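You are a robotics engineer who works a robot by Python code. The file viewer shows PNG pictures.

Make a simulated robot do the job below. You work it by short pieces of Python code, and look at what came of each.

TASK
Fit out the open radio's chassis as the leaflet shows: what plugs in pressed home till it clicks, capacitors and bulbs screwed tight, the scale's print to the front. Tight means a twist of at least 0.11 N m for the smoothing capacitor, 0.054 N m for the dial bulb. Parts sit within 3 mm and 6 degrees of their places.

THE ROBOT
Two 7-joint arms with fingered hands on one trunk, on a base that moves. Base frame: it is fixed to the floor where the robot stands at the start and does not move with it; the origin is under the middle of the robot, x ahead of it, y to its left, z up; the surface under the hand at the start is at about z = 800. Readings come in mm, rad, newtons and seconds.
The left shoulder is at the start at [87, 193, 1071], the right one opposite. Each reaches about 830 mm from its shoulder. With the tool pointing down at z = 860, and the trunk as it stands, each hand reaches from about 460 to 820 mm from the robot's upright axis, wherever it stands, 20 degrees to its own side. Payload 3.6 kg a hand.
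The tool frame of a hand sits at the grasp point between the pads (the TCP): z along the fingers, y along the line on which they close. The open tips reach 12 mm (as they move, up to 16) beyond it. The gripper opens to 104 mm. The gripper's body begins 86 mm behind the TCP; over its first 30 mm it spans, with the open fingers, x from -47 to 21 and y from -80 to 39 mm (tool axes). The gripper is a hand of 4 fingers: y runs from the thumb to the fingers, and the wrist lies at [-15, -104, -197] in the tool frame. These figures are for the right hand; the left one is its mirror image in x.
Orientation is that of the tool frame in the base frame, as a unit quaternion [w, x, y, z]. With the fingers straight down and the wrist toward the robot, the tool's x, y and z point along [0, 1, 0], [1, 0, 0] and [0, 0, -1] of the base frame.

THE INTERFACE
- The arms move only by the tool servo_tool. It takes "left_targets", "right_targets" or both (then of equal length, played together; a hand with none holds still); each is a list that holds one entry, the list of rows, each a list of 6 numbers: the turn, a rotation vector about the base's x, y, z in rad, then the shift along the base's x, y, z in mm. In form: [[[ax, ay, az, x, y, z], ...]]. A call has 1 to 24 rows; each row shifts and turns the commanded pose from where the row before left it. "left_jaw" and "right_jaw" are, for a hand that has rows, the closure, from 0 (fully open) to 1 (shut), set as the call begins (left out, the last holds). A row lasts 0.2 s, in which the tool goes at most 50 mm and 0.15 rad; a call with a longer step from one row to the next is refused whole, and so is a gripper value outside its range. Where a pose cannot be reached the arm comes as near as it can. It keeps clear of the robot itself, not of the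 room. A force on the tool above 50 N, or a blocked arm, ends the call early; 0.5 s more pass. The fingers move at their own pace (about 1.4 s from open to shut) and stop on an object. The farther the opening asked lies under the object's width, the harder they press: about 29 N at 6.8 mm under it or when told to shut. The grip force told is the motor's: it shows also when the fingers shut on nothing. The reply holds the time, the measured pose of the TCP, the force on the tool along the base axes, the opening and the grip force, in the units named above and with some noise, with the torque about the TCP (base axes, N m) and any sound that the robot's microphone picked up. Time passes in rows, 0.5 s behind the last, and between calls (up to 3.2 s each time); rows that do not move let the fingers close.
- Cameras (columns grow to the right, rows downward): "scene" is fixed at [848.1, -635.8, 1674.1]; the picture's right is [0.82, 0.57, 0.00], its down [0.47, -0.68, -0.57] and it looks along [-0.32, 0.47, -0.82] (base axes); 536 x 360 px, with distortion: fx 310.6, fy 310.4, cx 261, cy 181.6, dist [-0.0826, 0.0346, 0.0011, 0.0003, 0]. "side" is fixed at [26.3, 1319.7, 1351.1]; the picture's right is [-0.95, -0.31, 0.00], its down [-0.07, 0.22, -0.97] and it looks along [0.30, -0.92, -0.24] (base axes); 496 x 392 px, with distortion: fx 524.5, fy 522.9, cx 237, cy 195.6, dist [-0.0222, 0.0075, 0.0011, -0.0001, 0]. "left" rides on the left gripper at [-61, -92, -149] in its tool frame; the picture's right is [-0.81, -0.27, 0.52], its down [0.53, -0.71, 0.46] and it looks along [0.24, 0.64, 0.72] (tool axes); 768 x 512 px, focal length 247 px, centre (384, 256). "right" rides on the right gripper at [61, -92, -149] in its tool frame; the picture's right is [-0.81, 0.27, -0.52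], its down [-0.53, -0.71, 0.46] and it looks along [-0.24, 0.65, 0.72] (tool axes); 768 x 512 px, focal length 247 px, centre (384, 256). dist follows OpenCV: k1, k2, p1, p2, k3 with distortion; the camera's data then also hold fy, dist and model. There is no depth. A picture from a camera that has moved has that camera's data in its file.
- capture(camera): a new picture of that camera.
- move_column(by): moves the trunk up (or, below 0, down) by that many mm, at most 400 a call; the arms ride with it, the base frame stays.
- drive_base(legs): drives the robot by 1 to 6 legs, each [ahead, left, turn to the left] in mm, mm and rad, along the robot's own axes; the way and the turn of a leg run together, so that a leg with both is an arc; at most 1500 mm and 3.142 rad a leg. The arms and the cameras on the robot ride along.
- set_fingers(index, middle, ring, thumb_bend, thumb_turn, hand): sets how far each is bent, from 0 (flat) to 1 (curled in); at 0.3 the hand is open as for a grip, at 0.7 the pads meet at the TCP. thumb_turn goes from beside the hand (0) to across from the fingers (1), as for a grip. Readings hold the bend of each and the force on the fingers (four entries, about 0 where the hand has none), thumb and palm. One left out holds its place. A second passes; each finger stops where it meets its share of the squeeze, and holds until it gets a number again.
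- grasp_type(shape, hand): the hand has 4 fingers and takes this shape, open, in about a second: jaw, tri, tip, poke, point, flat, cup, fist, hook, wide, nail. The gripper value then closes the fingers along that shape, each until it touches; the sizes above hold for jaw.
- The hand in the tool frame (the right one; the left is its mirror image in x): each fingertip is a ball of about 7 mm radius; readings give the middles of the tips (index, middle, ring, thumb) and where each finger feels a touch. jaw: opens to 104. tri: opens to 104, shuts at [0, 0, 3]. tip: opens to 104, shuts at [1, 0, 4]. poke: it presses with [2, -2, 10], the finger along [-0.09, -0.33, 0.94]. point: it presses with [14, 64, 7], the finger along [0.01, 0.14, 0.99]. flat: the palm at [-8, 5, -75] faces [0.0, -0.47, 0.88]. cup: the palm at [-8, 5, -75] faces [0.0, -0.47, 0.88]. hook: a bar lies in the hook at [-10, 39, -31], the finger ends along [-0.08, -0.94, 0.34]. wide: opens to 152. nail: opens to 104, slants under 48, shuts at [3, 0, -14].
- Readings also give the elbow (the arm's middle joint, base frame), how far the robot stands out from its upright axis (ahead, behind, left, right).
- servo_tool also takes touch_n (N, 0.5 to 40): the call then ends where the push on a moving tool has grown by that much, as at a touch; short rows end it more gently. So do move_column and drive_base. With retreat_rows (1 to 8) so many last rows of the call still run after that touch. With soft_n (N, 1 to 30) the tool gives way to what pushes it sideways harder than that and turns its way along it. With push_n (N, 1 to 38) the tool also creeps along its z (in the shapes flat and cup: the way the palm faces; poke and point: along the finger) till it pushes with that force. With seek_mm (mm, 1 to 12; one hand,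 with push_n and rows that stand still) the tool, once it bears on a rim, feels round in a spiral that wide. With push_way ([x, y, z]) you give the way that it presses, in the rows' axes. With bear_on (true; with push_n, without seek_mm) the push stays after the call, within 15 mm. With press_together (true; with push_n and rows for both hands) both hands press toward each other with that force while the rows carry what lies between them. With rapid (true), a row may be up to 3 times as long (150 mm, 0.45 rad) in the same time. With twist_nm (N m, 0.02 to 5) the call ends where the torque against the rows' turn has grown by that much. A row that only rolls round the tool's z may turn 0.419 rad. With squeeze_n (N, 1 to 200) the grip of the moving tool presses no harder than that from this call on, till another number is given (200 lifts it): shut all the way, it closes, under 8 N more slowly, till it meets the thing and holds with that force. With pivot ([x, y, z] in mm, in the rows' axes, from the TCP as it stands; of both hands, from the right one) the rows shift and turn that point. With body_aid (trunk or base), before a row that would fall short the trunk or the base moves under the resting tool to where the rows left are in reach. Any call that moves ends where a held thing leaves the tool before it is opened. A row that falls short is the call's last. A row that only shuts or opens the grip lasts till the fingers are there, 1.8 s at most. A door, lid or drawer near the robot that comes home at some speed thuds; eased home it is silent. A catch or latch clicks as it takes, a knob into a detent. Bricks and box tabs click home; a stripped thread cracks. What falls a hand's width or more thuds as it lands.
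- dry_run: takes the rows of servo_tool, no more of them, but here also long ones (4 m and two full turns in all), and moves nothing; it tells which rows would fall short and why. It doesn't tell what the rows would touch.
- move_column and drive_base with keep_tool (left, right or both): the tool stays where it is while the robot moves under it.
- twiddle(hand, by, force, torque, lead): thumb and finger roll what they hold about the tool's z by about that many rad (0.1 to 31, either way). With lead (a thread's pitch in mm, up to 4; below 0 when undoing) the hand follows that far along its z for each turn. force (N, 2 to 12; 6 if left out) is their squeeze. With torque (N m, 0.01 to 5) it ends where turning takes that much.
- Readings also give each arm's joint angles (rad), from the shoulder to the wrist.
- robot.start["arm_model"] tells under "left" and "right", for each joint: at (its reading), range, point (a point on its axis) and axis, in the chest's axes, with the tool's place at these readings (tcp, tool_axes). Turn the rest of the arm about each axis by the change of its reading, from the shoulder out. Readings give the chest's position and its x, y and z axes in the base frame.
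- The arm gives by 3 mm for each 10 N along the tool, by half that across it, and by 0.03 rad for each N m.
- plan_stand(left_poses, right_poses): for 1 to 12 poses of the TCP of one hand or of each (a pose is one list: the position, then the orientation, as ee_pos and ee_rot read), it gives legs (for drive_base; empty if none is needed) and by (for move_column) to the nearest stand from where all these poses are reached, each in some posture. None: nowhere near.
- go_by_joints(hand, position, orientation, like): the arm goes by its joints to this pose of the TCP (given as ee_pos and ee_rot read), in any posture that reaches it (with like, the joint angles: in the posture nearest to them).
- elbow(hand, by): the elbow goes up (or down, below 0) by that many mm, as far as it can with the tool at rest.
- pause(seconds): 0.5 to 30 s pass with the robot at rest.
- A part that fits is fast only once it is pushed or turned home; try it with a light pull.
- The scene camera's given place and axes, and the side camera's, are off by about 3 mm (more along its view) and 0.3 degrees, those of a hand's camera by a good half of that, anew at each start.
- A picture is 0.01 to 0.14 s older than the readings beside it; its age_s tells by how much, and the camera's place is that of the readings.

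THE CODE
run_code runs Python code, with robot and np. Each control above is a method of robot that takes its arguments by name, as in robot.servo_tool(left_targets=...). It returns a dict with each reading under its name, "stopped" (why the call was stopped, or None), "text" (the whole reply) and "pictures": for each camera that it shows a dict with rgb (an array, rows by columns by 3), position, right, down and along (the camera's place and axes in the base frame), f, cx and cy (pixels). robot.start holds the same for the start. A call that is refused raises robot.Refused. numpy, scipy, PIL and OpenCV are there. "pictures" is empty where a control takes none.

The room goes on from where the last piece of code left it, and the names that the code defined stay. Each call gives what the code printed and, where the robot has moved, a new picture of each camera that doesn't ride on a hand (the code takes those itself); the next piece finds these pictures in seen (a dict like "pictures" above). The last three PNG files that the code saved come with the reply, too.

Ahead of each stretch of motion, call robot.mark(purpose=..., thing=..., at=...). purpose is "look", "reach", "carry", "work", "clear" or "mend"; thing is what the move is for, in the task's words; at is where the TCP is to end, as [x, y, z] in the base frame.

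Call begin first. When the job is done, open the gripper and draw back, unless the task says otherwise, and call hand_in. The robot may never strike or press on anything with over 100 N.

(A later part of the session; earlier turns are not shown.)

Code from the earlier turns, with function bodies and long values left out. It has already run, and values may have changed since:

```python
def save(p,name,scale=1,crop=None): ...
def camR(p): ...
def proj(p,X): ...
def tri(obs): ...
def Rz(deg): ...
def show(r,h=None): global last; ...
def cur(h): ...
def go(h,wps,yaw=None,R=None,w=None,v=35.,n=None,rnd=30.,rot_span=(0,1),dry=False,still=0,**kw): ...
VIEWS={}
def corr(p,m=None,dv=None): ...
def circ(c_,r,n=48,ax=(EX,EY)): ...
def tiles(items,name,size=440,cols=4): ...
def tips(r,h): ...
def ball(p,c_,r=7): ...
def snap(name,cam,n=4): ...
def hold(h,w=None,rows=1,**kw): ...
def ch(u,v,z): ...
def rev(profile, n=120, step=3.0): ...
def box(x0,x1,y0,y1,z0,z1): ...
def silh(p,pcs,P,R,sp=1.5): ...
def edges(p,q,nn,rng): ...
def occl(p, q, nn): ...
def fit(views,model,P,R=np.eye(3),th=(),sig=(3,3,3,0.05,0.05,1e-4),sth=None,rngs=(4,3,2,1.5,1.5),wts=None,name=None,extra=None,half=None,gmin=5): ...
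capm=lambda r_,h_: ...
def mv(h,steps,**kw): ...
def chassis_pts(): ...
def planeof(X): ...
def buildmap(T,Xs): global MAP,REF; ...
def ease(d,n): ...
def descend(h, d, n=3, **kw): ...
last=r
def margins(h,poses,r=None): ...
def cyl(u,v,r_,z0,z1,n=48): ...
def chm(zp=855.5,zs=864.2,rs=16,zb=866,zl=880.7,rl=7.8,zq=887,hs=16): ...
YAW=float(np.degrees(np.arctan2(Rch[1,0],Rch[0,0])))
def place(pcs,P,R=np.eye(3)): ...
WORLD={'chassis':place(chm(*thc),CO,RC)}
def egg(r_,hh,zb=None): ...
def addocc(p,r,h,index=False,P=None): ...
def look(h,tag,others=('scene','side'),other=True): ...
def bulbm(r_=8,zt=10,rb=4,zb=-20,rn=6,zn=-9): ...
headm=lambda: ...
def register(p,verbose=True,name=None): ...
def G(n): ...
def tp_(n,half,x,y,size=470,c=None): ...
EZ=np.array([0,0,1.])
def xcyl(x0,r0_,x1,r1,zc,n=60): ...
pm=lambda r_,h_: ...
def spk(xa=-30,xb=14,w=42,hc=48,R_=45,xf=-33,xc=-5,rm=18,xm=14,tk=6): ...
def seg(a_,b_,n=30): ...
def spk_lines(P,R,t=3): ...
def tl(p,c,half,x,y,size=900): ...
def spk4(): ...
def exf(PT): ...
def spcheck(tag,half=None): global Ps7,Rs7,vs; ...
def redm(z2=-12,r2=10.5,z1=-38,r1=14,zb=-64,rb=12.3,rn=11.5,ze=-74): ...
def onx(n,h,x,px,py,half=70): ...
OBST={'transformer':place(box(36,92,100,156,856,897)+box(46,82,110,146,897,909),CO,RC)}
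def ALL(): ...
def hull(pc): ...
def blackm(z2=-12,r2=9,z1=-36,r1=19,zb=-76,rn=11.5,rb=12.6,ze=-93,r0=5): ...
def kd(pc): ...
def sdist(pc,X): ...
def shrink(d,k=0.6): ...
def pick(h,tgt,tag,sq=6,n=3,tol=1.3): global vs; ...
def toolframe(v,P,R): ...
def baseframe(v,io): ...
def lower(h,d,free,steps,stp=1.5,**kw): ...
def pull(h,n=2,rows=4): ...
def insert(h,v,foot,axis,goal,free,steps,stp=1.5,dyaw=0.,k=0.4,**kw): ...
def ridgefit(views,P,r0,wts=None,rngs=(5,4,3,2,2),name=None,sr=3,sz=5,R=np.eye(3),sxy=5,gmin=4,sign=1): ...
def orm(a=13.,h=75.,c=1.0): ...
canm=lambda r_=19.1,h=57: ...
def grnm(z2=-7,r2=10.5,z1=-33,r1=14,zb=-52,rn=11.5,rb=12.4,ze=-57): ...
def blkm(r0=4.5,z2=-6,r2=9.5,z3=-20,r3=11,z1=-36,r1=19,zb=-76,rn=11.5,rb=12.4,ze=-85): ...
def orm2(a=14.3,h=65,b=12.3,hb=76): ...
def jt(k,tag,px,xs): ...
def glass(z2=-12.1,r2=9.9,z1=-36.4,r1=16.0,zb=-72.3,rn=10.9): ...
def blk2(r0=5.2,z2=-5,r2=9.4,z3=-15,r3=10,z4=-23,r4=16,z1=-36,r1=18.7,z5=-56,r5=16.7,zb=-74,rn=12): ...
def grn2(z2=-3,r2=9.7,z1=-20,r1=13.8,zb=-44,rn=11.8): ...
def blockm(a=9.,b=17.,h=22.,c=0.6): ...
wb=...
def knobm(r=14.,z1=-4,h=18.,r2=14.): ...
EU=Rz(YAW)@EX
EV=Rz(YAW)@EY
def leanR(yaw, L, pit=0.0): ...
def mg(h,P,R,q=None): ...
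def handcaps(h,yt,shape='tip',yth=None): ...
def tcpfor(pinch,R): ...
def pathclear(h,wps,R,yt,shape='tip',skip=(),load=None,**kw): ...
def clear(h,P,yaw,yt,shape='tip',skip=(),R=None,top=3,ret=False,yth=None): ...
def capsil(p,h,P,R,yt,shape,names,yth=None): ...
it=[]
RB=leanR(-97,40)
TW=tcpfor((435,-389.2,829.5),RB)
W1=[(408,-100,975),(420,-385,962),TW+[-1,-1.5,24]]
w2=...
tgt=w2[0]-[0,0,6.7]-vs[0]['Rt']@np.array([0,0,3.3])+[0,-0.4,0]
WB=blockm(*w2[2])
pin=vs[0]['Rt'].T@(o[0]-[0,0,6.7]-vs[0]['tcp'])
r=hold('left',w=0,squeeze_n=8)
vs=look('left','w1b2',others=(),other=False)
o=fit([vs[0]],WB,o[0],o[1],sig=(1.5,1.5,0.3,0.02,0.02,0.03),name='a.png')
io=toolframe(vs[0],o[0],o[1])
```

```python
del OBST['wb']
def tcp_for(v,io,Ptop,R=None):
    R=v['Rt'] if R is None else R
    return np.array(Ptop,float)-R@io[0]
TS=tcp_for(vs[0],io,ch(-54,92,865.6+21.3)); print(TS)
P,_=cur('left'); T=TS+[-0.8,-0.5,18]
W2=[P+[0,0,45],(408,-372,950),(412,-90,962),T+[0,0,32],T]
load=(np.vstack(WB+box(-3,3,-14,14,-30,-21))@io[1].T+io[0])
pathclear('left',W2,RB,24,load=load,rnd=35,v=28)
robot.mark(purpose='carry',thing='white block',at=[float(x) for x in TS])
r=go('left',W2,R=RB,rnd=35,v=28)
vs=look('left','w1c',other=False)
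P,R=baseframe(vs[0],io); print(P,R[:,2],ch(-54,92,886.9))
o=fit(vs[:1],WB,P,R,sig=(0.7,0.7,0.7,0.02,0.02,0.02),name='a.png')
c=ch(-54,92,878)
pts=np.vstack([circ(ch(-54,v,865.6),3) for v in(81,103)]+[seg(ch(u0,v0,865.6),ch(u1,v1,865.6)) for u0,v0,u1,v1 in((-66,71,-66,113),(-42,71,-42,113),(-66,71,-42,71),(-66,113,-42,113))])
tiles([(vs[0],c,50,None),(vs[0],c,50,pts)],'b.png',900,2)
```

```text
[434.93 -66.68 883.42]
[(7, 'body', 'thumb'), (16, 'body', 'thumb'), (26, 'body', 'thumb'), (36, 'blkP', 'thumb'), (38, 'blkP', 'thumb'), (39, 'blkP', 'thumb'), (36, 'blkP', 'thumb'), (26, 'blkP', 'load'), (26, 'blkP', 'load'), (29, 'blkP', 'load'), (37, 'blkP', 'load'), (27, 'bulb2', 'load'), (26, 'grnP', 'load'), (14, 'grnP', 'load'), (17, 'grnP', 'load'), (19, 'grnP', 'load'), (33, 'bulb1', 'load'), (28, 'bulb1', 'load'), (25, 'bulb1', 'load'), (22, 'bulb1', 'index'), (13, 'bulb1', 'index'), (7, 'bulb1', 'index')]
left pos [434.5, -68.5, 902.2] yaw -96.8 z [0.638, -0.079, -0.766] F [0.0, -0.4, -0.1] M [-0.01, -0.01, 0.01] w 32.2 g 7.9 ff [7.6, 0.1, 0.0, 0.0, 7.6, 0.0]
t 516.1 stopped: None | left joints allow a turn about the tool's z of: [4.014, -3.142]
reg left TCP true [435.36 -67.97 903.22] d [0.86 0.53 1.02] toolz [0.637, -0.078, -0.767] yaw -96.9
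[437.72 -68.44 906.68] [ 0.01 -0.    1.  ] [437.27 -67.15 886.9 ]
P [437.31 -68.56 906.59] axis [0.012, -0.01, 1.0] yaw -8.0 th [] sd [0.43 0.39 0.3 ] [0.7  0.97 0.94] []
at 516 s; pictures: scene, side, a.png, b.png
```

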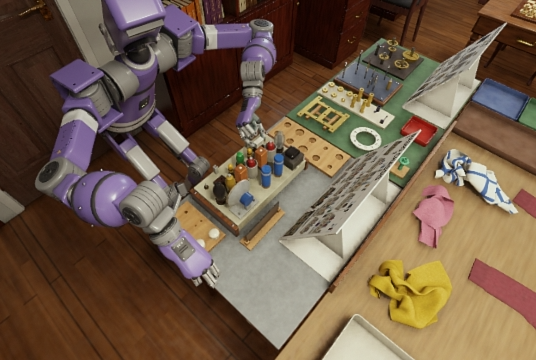

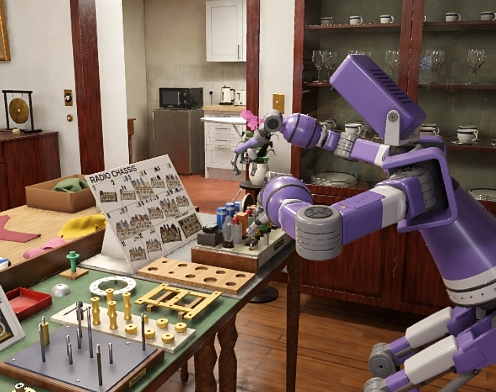

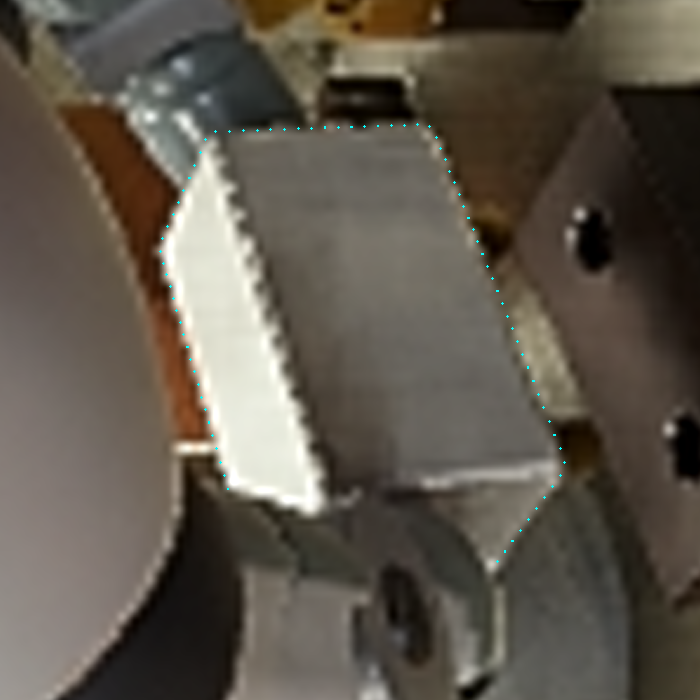

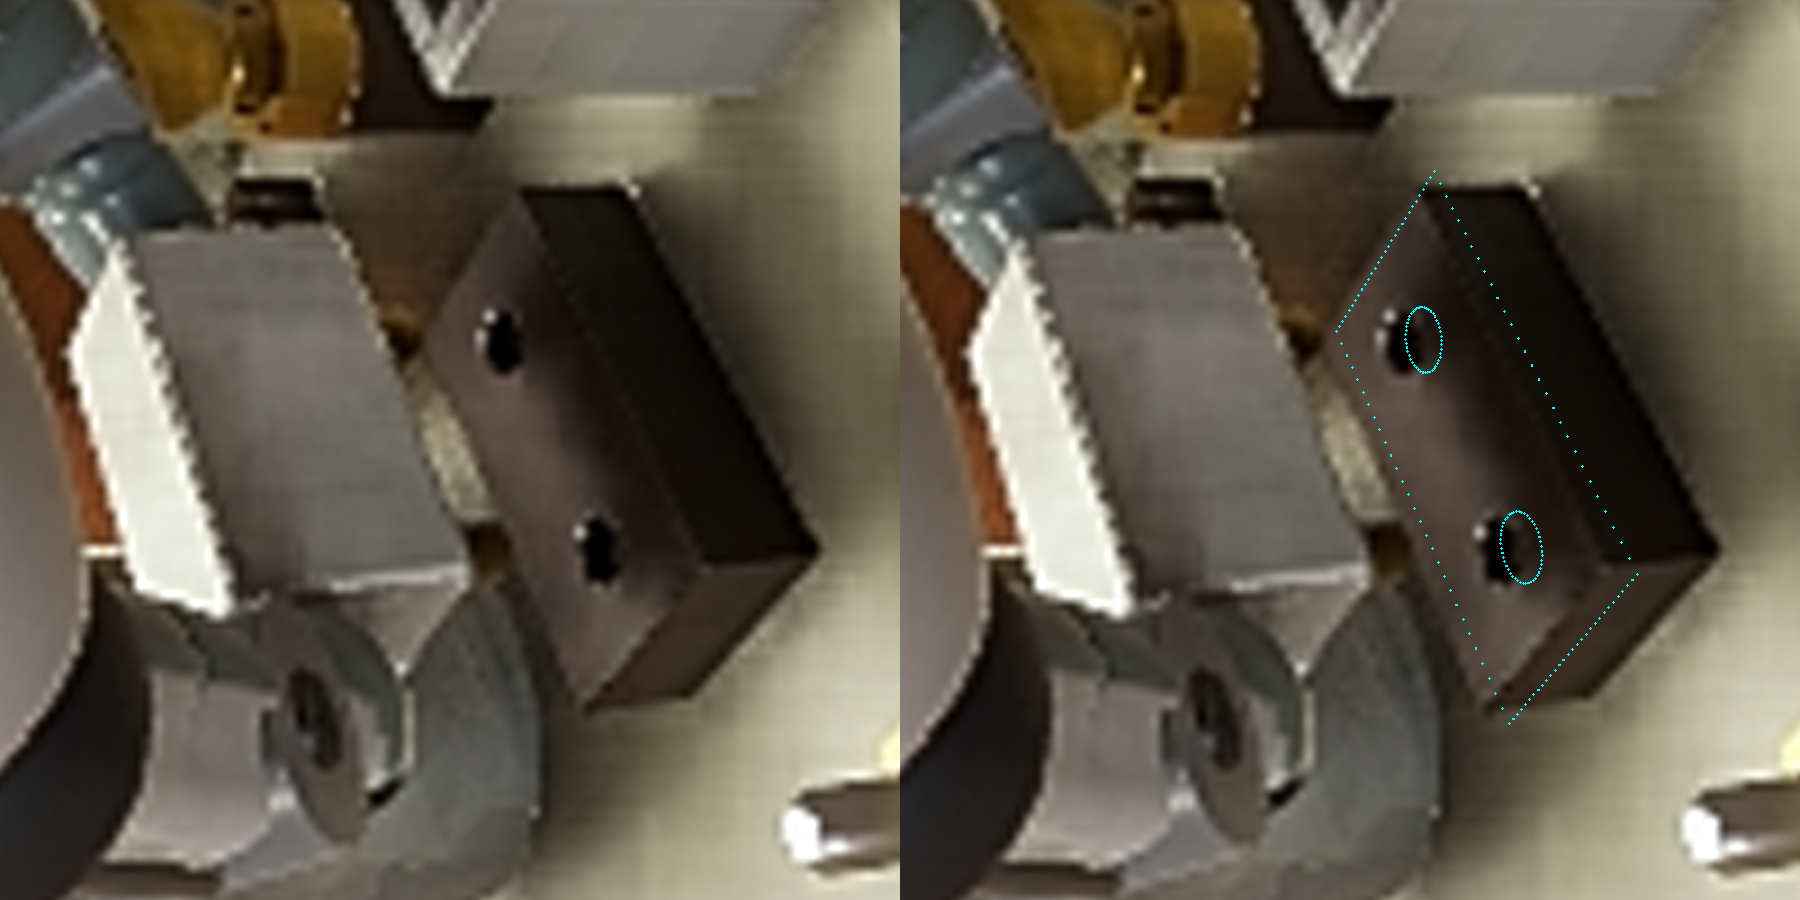

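```python
def blob(p,X,rmm=5.5,it_=3):
    uv=proj(p,X)[0]; s=p['f']/((X-p['position'])@camR(p)[2]); r_=max(3,rmm*s*0.8)
    g=p['rgb'].astype(float).mean(2); yy,xx=np.mgrid[:g.shape[0],:g.shape[1]]
    for _ in range(it_):
        m=((xx+.5-uv[0])**2+(yy+.5-uv[1])**2)<r_**2
        if m.sum()<5: return None
        lo,bg=g[m].min(),np.percentile(g[m],65); w=np.clip((bg-g)-0.3*(bg-lo),0,None)*m
        uv=np.array([((xx+.5)*w).sum(),((yy+.5)*w).sum()])/w.sum()
    return uv
HO={}
for nm_,vv,names in(('wR',81,['w1ch','w0l','o0h','o2ch','o2dh','c3ch','c3dh','r2ch','w0r']),('wL',103,['w1ch','w0l','o0h','c3ch','c3dh','r2ch','r2dh','w0r']),('pL',-85,['o1ch','o1dh','y1ch','y1eh','g1ch','g1dh','w0r','o0h','b2dh']),('pR',-99,['o1ch','o1dh','y1ch','y1eh','g1ch','g1dh','w0r','o0h','b2dh'])):
    X=ch(-54,vv,867.0); obs=[(G(n),blob(G(n),X)) for n in names]
    X,e=tri(obs); e=np.linalg.norm(e.reshape(-1,2),axis=1); print(nm_,e.round(2))
    ok=e<max(0.8,np.median(e)*1.8); X,e=tri([o_ for o_,k in zip(obs,ok) if k]); HO[nm_]=X
    print('   ',(X-ch(0,0,0))@Rz(YAW),np.abs(e).max())
it=[(G(n),ch(-54,92,867),28*G(n)['f']/((ch(-54,92,867)-G(n)['position'])@camR(G(n))[2]),np.vstack([circ(HO[k],2.8,24) for k in('wR','wL')])) for n in['w1ch','w0l','o2ch','c3dh']]
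it+=[(G(n),ch(-54,-92,867),28*G(n)['f']/((ch(-54,-92,867)-G(n)['position'])@camR(G(n))[2]),np.vstack([circ(HO[k],2.8,24) for k in('pR','pL')])) for n in['o1ch','y1eh','g1dh','w0r']]
tiles(it,'a.png',480,4)
```

```text
wR [0.75 0.37 0.33 0.25 0.4  0.14 0.14 0.1  0.11]
    [-53.87  81.13 867.13] 0.6660535215931986
wL [0.8  0.45 0.32 0.12 0.19 0.1  0.13 0.2 ]
    [-53.75 103.02 867.02] 0.5751685353579887
pL [0.17 0.27 0.29 0.14 0.23 0.3  0.2  0.31 0.2 ]
    [-54.11 -84.96 867.44] 0.30072502851635363
pR [0.07 0.19 0.18 0.21 0.42 0.36 0.36 0.14 0.02]
    [-54.07 -98.89 867.56] 0.3765274029231023
at 516 s; pictures: a.png
```

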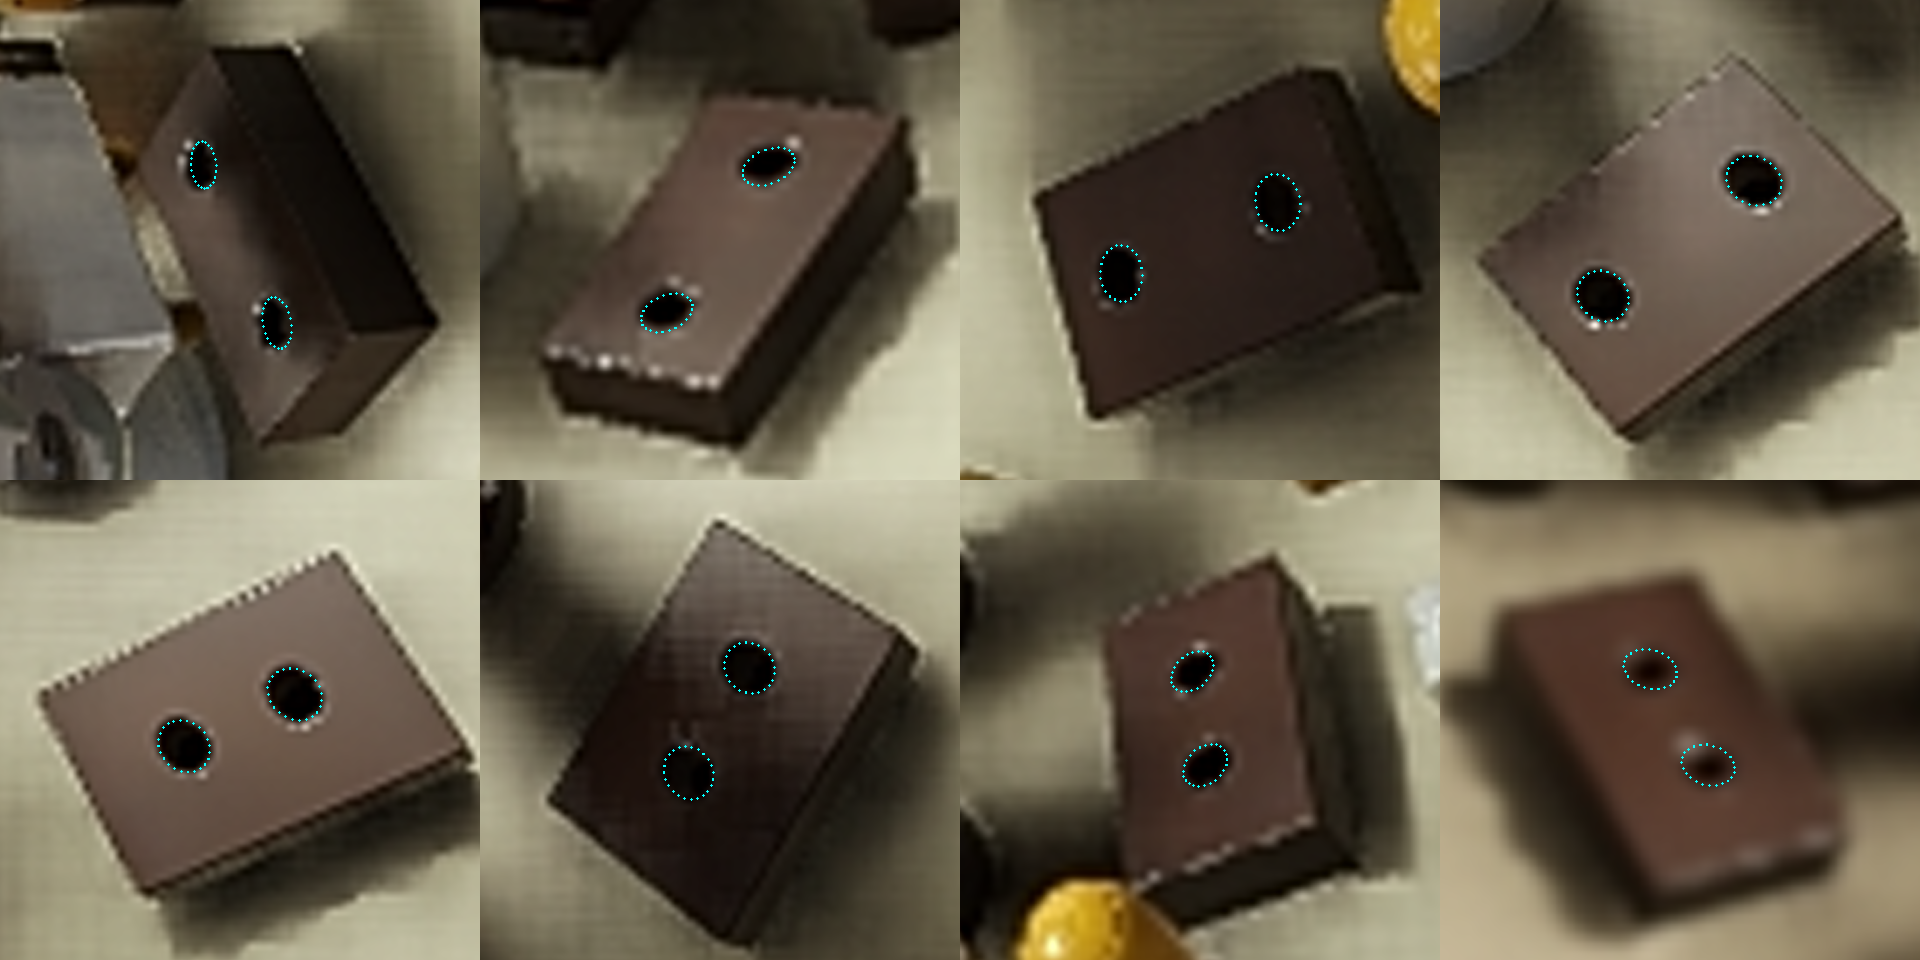

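```python
for k in(8,9):
    pc=WORLD['chassis'][k].copy(); pc[pc[:,2]>860,2]=867.3; WORLD['chassis'][k]=pc
v0=register(corr(VIEWS['w1ch'])); addocc(v0,last,'left',P=v0['tcp']); vs[0]=v0
print([ (blob(v0,ch(-54,vv,867.3))-proj(v0,ch(-54,vv,867.3))[0]).round(2) for vv in(81,103)])
P,R=baseframe(v0,io)
def wbp(pl_=8.,pr_=2.,s=11.): return WB+cyl(0,s,pr_,-21.3,-21.3-pl_,24)+cyl(0,-s,pr_,-21.3,-21.3-pl_,24)
o=fit([v0],wbp,P,R,th=(8,2),sth=(2,0.5),sig=(0.7,0.7,0.7,0.02,0.02,0.02),name='a.png',rngs=(2.5,2,1.5,1.5))
for s in(11,-11): print((o[0]+o[1]@np.array([0,s,-21.3-o[2][0]])-ch(0,0,0))@Rz(YAW))
```

```text
reg left TCP true [435.35 -67.97 903.18] d [0.85 0.53 0.98] toolz [0.637, -0.078, -0.767] yaw -96.9
[array([ 0.95, -0.14]), array([ 0.82, -0.35])]
P [437.3  -68.56 906.53] axis [0.012, -0.008, 1.0] yaw -7.9 th [7.99 2.13] sd [0.43 0.4  0.3 ] [0.69 0.94 0.95] [0.56 0.31]
[-54.01 101.79 877.32]
[-54.37  79.79 877.18]
at 516 s; pictures: a.png
```

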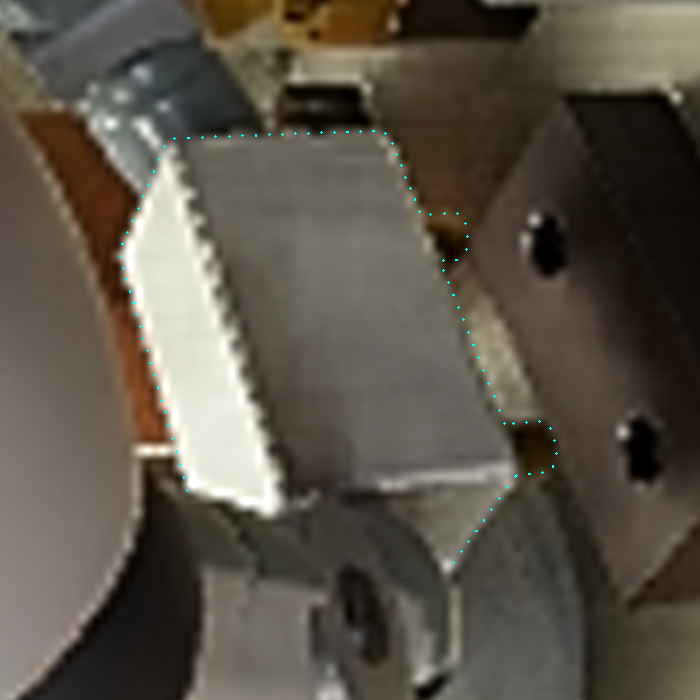

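```python
robot.mark(purpose='work',thing='white block',at=[435,-67,885])
P,R,th=o; WBP=wbp(8,2.1); io=toolframe(v0,P,R); foot=P+R@np.array([0,0,-29.3]); goal=ch(-53.9,92.05,867.3)
r=insert('left',v0,foot,EZ,goal,7.5,0,dyaw=0.008,touch_n=2.5,k=0.3)
vs=look('left','w1d',others=(),other=False); v0=vs[0]
P,R=baseframe(v0,io)
o=fit([v0],WBP,P,R,sig=(0.5,0.5,0.5,0.01,0.01,0.01),rngs=(2.5,2,1.5,1.5))
tips_=[o[0]+o[1]@np.array([0,s,-29.3]) for s in(11,-11)]
for t_ in tips_: print((t_-ch(0,0,0))@Rz(YAW))
c=ch(-54,92,872)
tiles([(v0,c,32,None),(v0,c,32,np.vstack([circ(ch(-54,v,867.3),2.7) for v in(81,103)]+[circ(t_,2.1) for t_ in tips_]))],'b.png',900,2)
```

```text
left pos [435.4, -67.5, 893.8] yaw -96.8 z [0.638, -0.079, -0.766] F [0.3, -0.8, -0.5] M [-0.02, 0.04, 0.01] w 31.0 g 7.9 ff [7.6, 0.0, 0.1, 0.0, 7.4, 0.0]
t 517.2 stopped: None | left joints allow a turn about the tool's z of: [4.014, -3.142]
reg left TCP true [435.56 -67.27 895.29] d [0.16 0.23 1.49] toolz [0.637, -0.077, -0.767] yaw -96.9
P [437.49 -68.03 899.15] axis [0.015, 0.003, 1.0] yaw -7.6 th [] sd [0.34 0.32 0.24] [0.49 0.54 0.55] []
[-53.98 102.01 869.8 ]
[-54.22  80.02 869.91]
at 517 s; pictures: scene, side, b.png
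```

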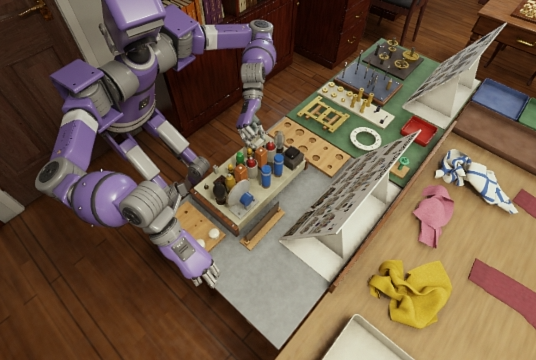

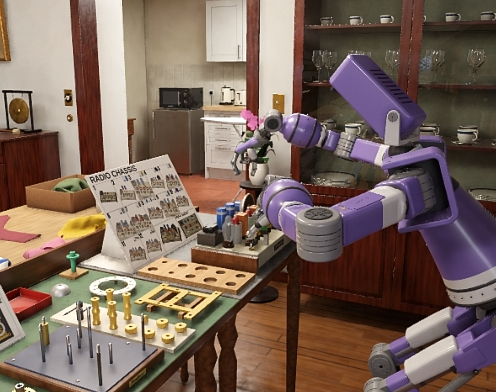

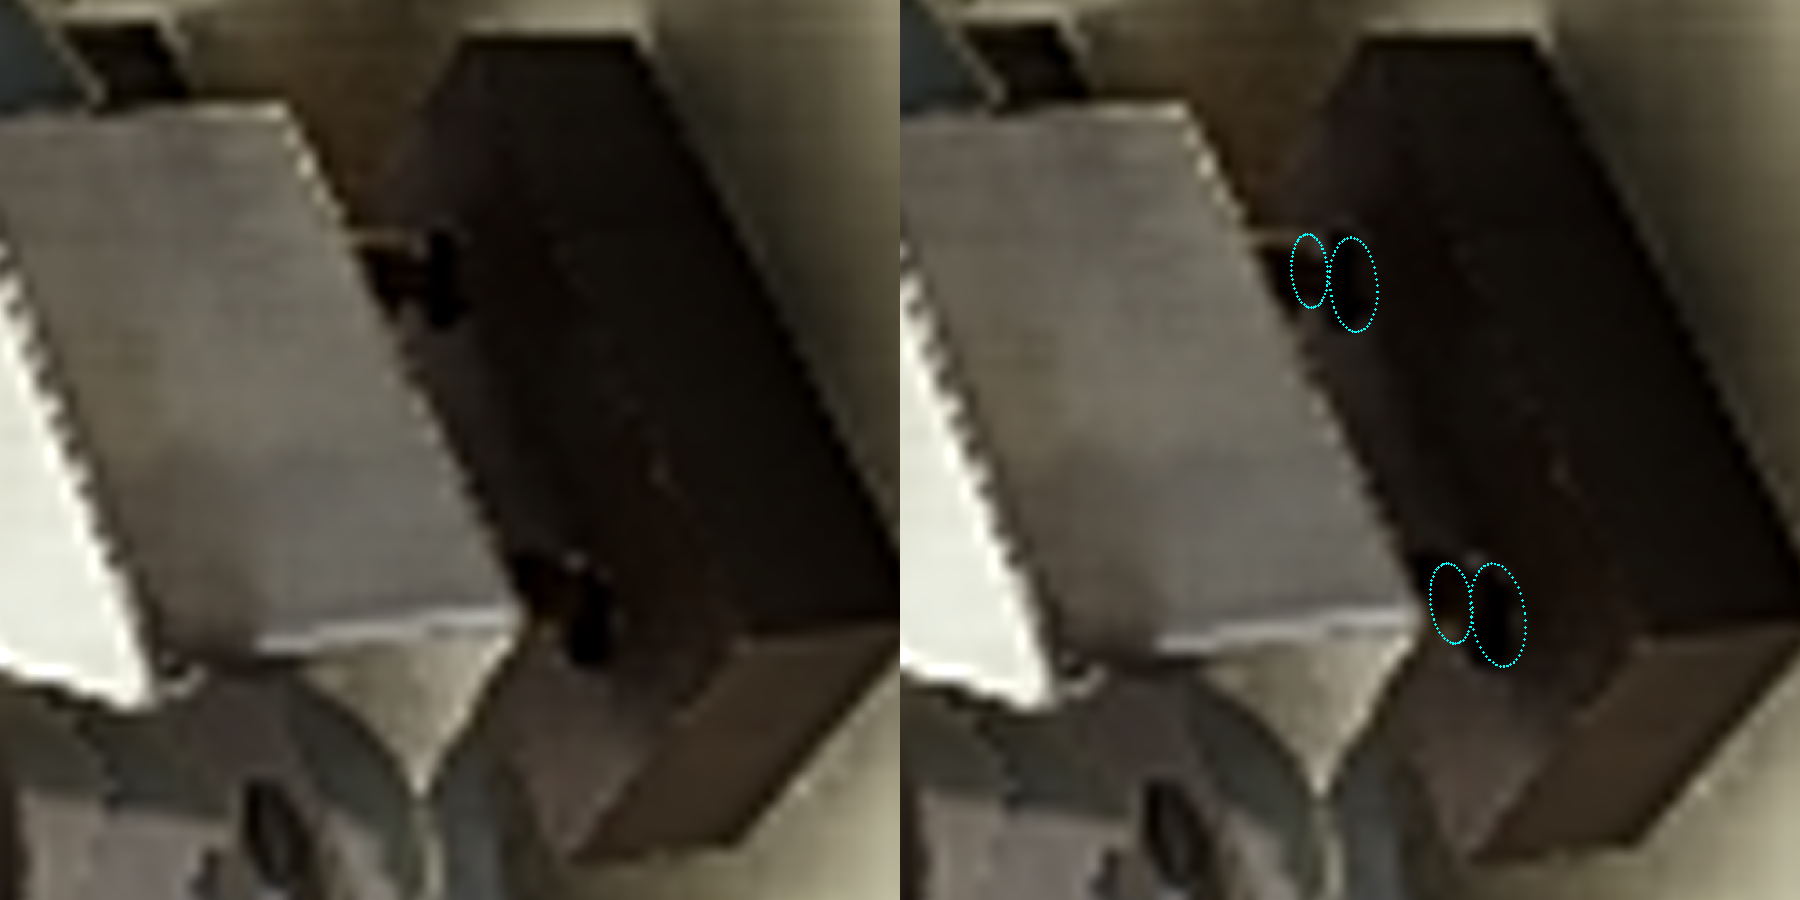

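```python
io=toolframe(v0,o[0],o[1]); z0=last['left_ee_pos'][2]; d=EV*0.85+EU*0.1
r=mv('left',[(d[0],d[1],-0.3),(0,0,-0.7)]+[(0,0,-1.2)]*12,touch_n=3.5)
print('sank',z0-r['left_ee_pos'][2])
vs=look('left','w1e',others=(),other=False); v0=vs[0]
P,R=baseframe(v0,io)
o=fit([v0],WB,P,R,sig=(0.7,0.7,0.7,0.02,0.02,0.02),rngs=(2.5,2,1.5,1.5))
tips_=[o[0]+o[1]@np.array([0,s,-29.3]) for s in(11,-11)]
for t_ in tips_: print((t_-ch(0,0,0))@Rz(YAW))
c=ch(-54,92,872)
tiles([(v0,c,36,None),(v0,c,36,np.vstack([circ(ch(-54,v,867.3),2.7) for v in(81,103)]+[circ(t_,2.1) for t_ in tips_]))],'b.png',900,2)
```

```text
left pos [434.7, -66.9, 891.4] yaw -96.9 z [0.639, -0.08, -0.765] F [-0.5, 0.0, 1.6] M [-0.03, -0.06, -0.06] w 31.4 g 8.0 ff [7.4, 0.1, 0.0, 0.0, 7.5, 0.0]
t 518.9 stopped: stopped in row 6 (left hand): the force on the tool changed by as much as was asked; the commanded pose now lies on the row's line, as far along as the tool got | left joints allow a turn about the tool's z of: [4.014, -3.142] / stopped in row 6 (left hand): the force on the tool changed by as much as was asked; the commanded pose now lies on the row's line, as far along as the tool got
sank 2.3999999999999773
reg left TCP true [435.23 -66.87 893.06] d [0.53 0.03 1.66] toolz [0.636, -0.079, -0.767] yaw -96.9
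P [437.6  -67.72 897.45] axis [0.022, -0.001, 1.0] yaw -7.8 th [] sd [0.42 0.39 0.29] [0.68 0.98 0.93] []
[-54.1  102.42 868.14]
[-54.41  80.42 868.18]
at 519 s; pictures: scene, side, b.png
```

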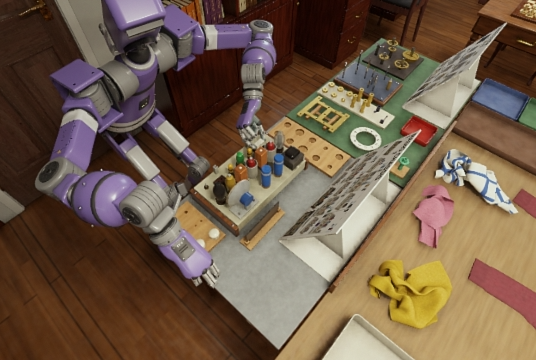

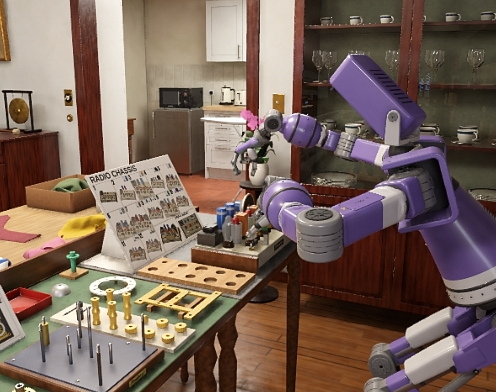

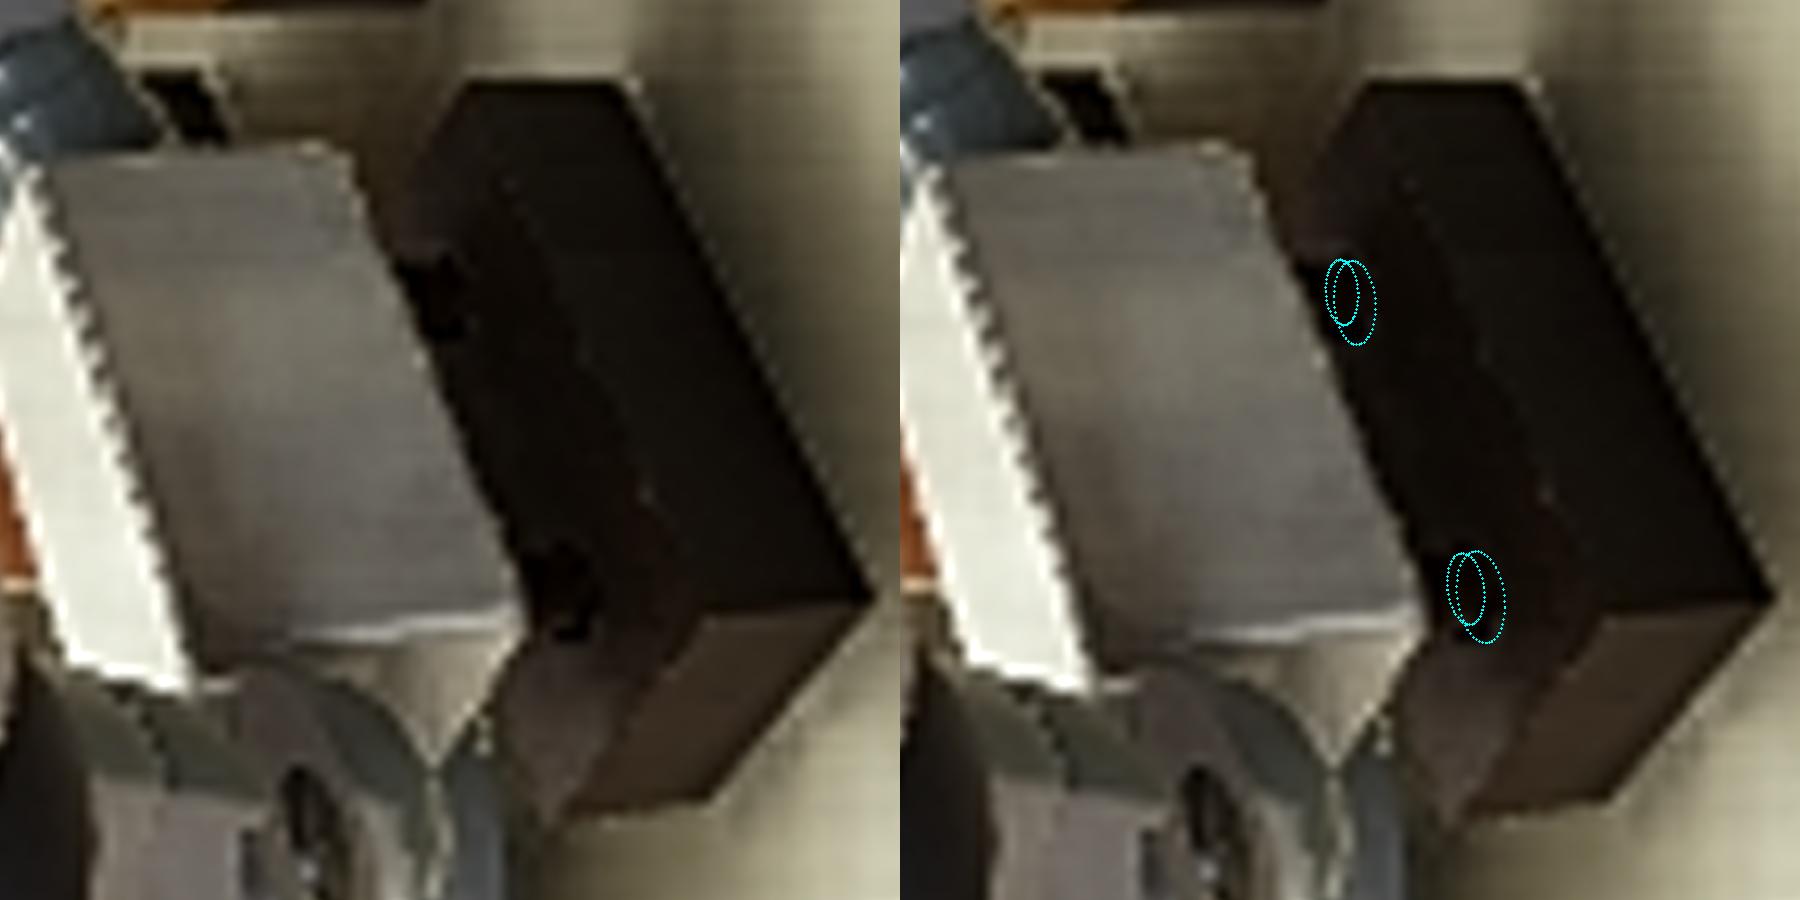

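```python
acc=np.mean([robot.capture(camera='left')['pictures']['left']['rgb'].astype(float) for _ in range(12)],0)
pb_=dict(v0); pb_['rgb']=np.clip((acc/70)**0.8*255,0,255).astype(np.uint8); pb_.pop('lab',None)
tiles([(pb_,c,30,None),(pb_,c,30,np.vstack([circ(ch(-54,v,867.3),2.7) for v in(81,103)]+[circ(t_,2.1) for t_ in tips_]))],'b.png',900,2)
d=ch(-54,92,867.3)-v0['position']; print(d@Rz(YAW)/np.linalg.norm(d))
```

```text
[ 0.73 -0.46 -0.51]
at 519 s; pictures: b.png
```

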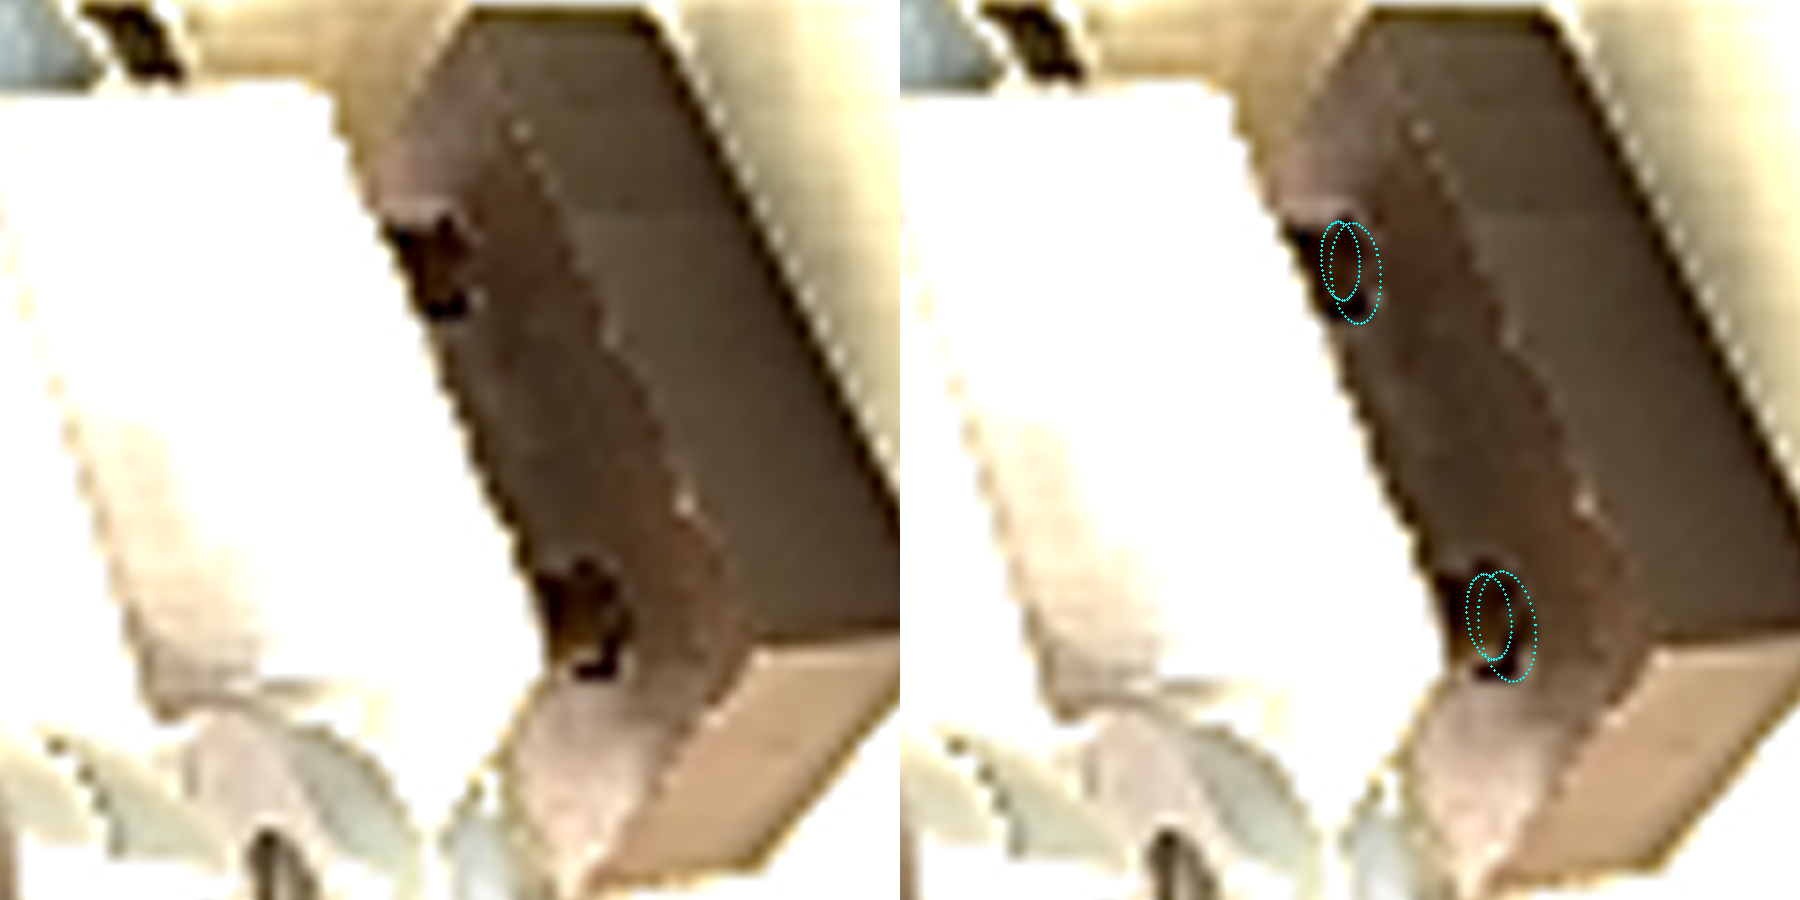

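```python
z0=last['left_ee_pos'][2]; d=EU*0.3+EV*0.12
r=mv('left',[(0,0,0.004,d[0],d[1],0),(0,0,0.004,d[0],d[1],0),(d[0],d[1],0)]+[(0,0,0)]*4,push_n=2,push_way=[0,0,-1])
print('sank',z0-r['left_ee_pos'][2])
vs=look('left','w1f',others=(),other=False); v0=vs[0]
P,R=baseframe(v0,io)
o=fit([v0],WB,P,R,sig=(0.7,0.7,0.7,0.02,0.02,0.02),rngs=(2.5,2,1.5,1.5))
tips_=[o[0]+o[1]@np.array([0,s,-29.3]) for s in(11,-11)]
for t_ in tips_: print((t_-ch(0,0,0))@Rz(YAW))
def bright(v0,k=70,n=10):
    acc=np.mean([robot.capture(camera=v0['cam'])['pictures'][v0['cam']]['rgb'].astype(float) for _ in range(n)],0)
    q=dict(v0); q['rgb']=np.clip((acc/k)**0.8*255,0,255).astype(np.uint8); q.pop('lab',None); return q
tiles([(v0,c,36,None),(bright(v0),c,30,None)],'b.png',900,2)
```

```text
left pos [435.7, -65.3, 892.3] yaw -96.0 z [0.638, -0.069, -0.767] F [-1.3, -1.3, 2.0] M [-0.1, 0.0, -0.05] w 31.4 g 8.1 ff [8.3, 0.0, 0.1, 0.0, 6.8, 0.0]
t 520.5 stopped: None | left joints allow a turn about the tool's z of: [4.014, -3.142]
sank -0.8999999999999773
reg left TCP true [436.24 -66.42 892.97] d [ 0.54 -1.12  0.67] toolz [0.637, -0.071, -0.768] yaw -96.2
P [438.63 -67.49 897.38] axis [0.03, 0.003, 1.0] yaw -7.1 th [] sd [0.44 0.4  0.3 ] [0.69 1.   0.94] []
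[-53.46 102.63 868.02]
[-53.5   80.64 868.16]
at 521 s; pictures: scene, side, b.png
```

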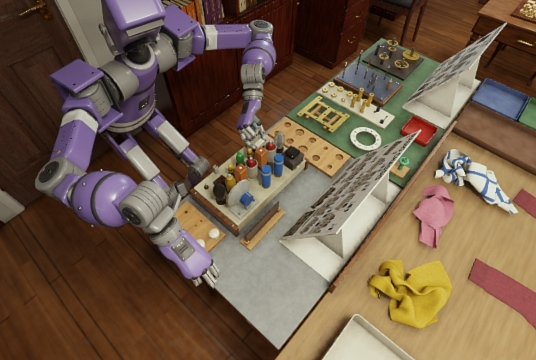

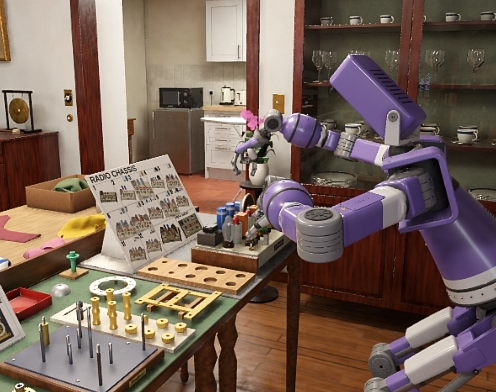

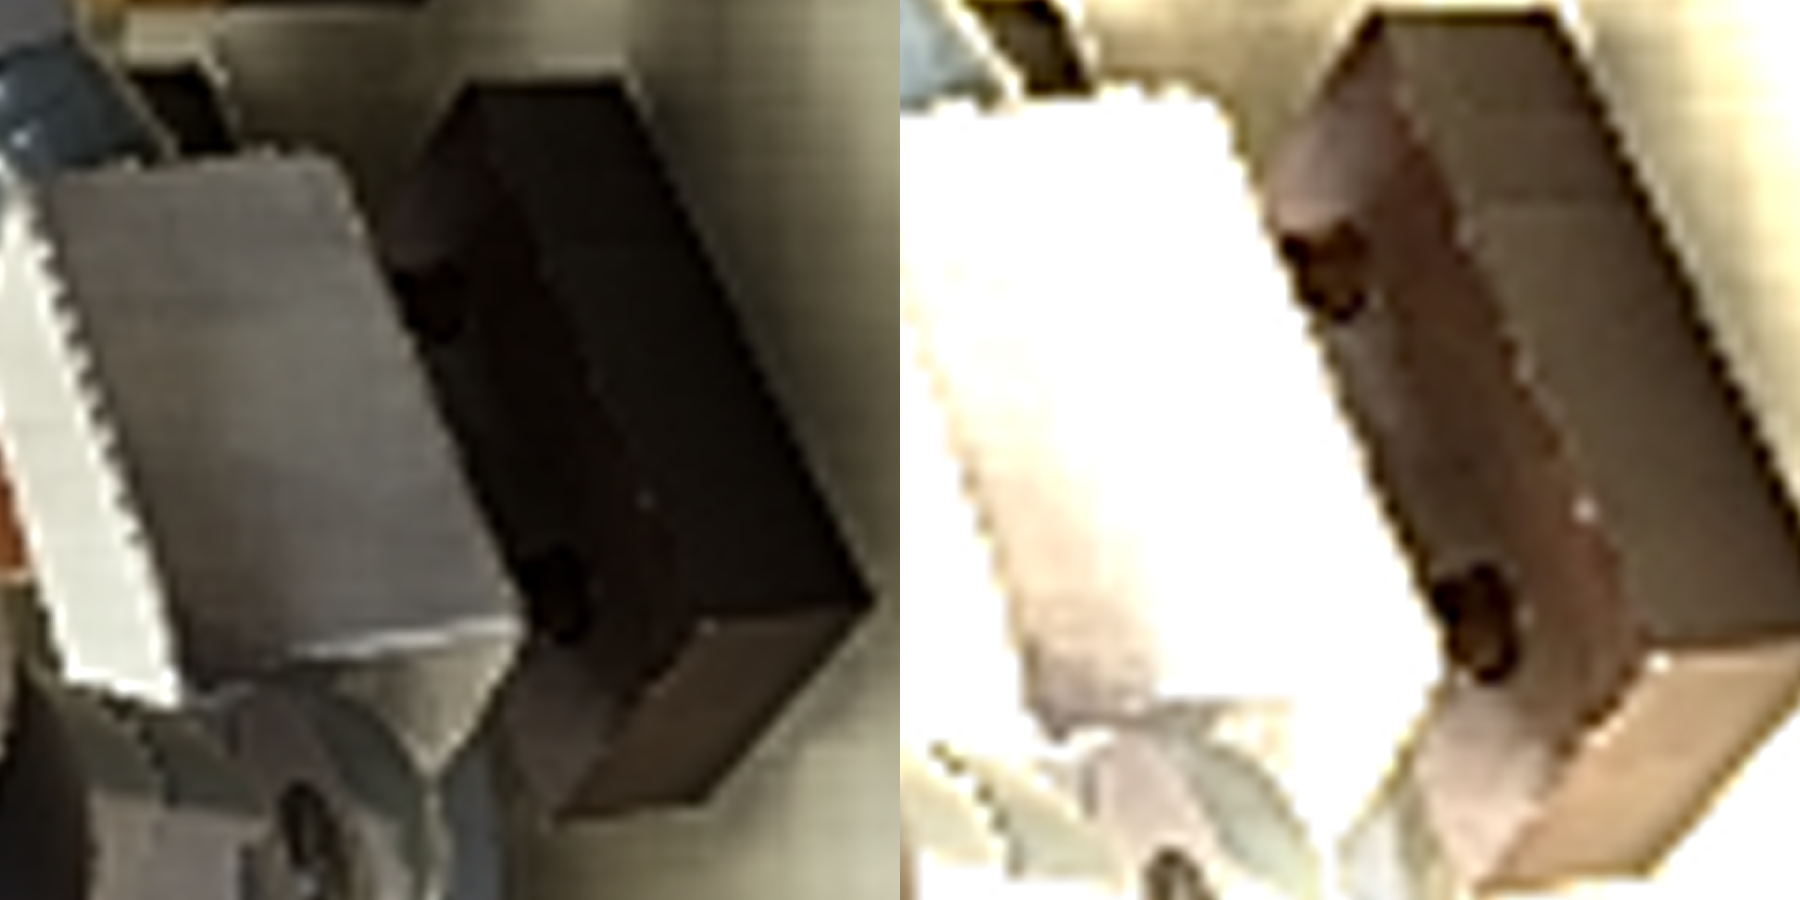

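```python
r=robot.pause(seconds=1.0); show(r,'left')
print('\n'.join(l for l in r['text'].split('\n') if l.startswith('left')))
print([k for k in r.keys()])
```

```text
left pos [435.7, -65.2, 892.2] yaw -96.0 z [0.638, -0.069, -0.767] F [-0.4, -0.4, 1.3] M [-0.05, 0.01, -0.06] w 30.4 g 7.8 ff [7.9, 0.0, 0.0, 0.1, 6.6, 0.0]
t 521.5 stopped: None | 
left_ee_pos: [435.7, -65.2, 892.2]
left_ee_rot: [0.019, 0.939, -0.049, 0.341]
left_ft_force: [-0.4, -0.4, 1.3]
left_mean force: [-0.83, -1.46, 1.76]
left_moment: [-0.05, 0.01, -0.06]
left_width: 30.4
left_grasp_force: 7.8
left_shape: tip
left_bend: [0.56, 1.0, 1.0, 0.59, 1.0]
left_finger forces: [7.9, 0.0, 0.0, 0.1, 6.6, 0.0]
left_fingertips: [[0.2, 23.7, 4.4], [9.4, -1.8, -58.5], [24.8, -4.4, -66.0], [1.7, -22.7, 3.3]]
left_touch: [[0.4, 19.9, 3.4], -, -, [1.1, -15.8, 3.1]]
left_joint angles: [1.848, 1.047, -1.267, 2.208, 1.278, -0.784, -0.716]
left_elbow: [185.1, 299.1, 1020.5]
['stopped', 'text', 'clock', 'left_ee_pos', 'left_ee_rot', 'left_ft_force', 'left_mean force', 'left_moment', 'left_width', 'left_grasp_force', 'left_shape', 'left_bend', 'left_finger forces', 'left_fingertips', 'left_touch', 'left_joint angles', 'left_elbow', 'right_ee_pos', 'right_ee_rot', 'right_ft_force', 'right_mean force', 'right_moment', 'right_width', 'right_grasp_force', 'right_shape', 'right_bend', 'right_finger forces', 'right_fingertips', 'right_joint angles', 'right_elbow', 'trunk travel left (down, up)', 'robot x, y, heading', 'stands out', 'chest position', 'chest axes', 'pictures']
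at 522 s; pictures: scene, side
```

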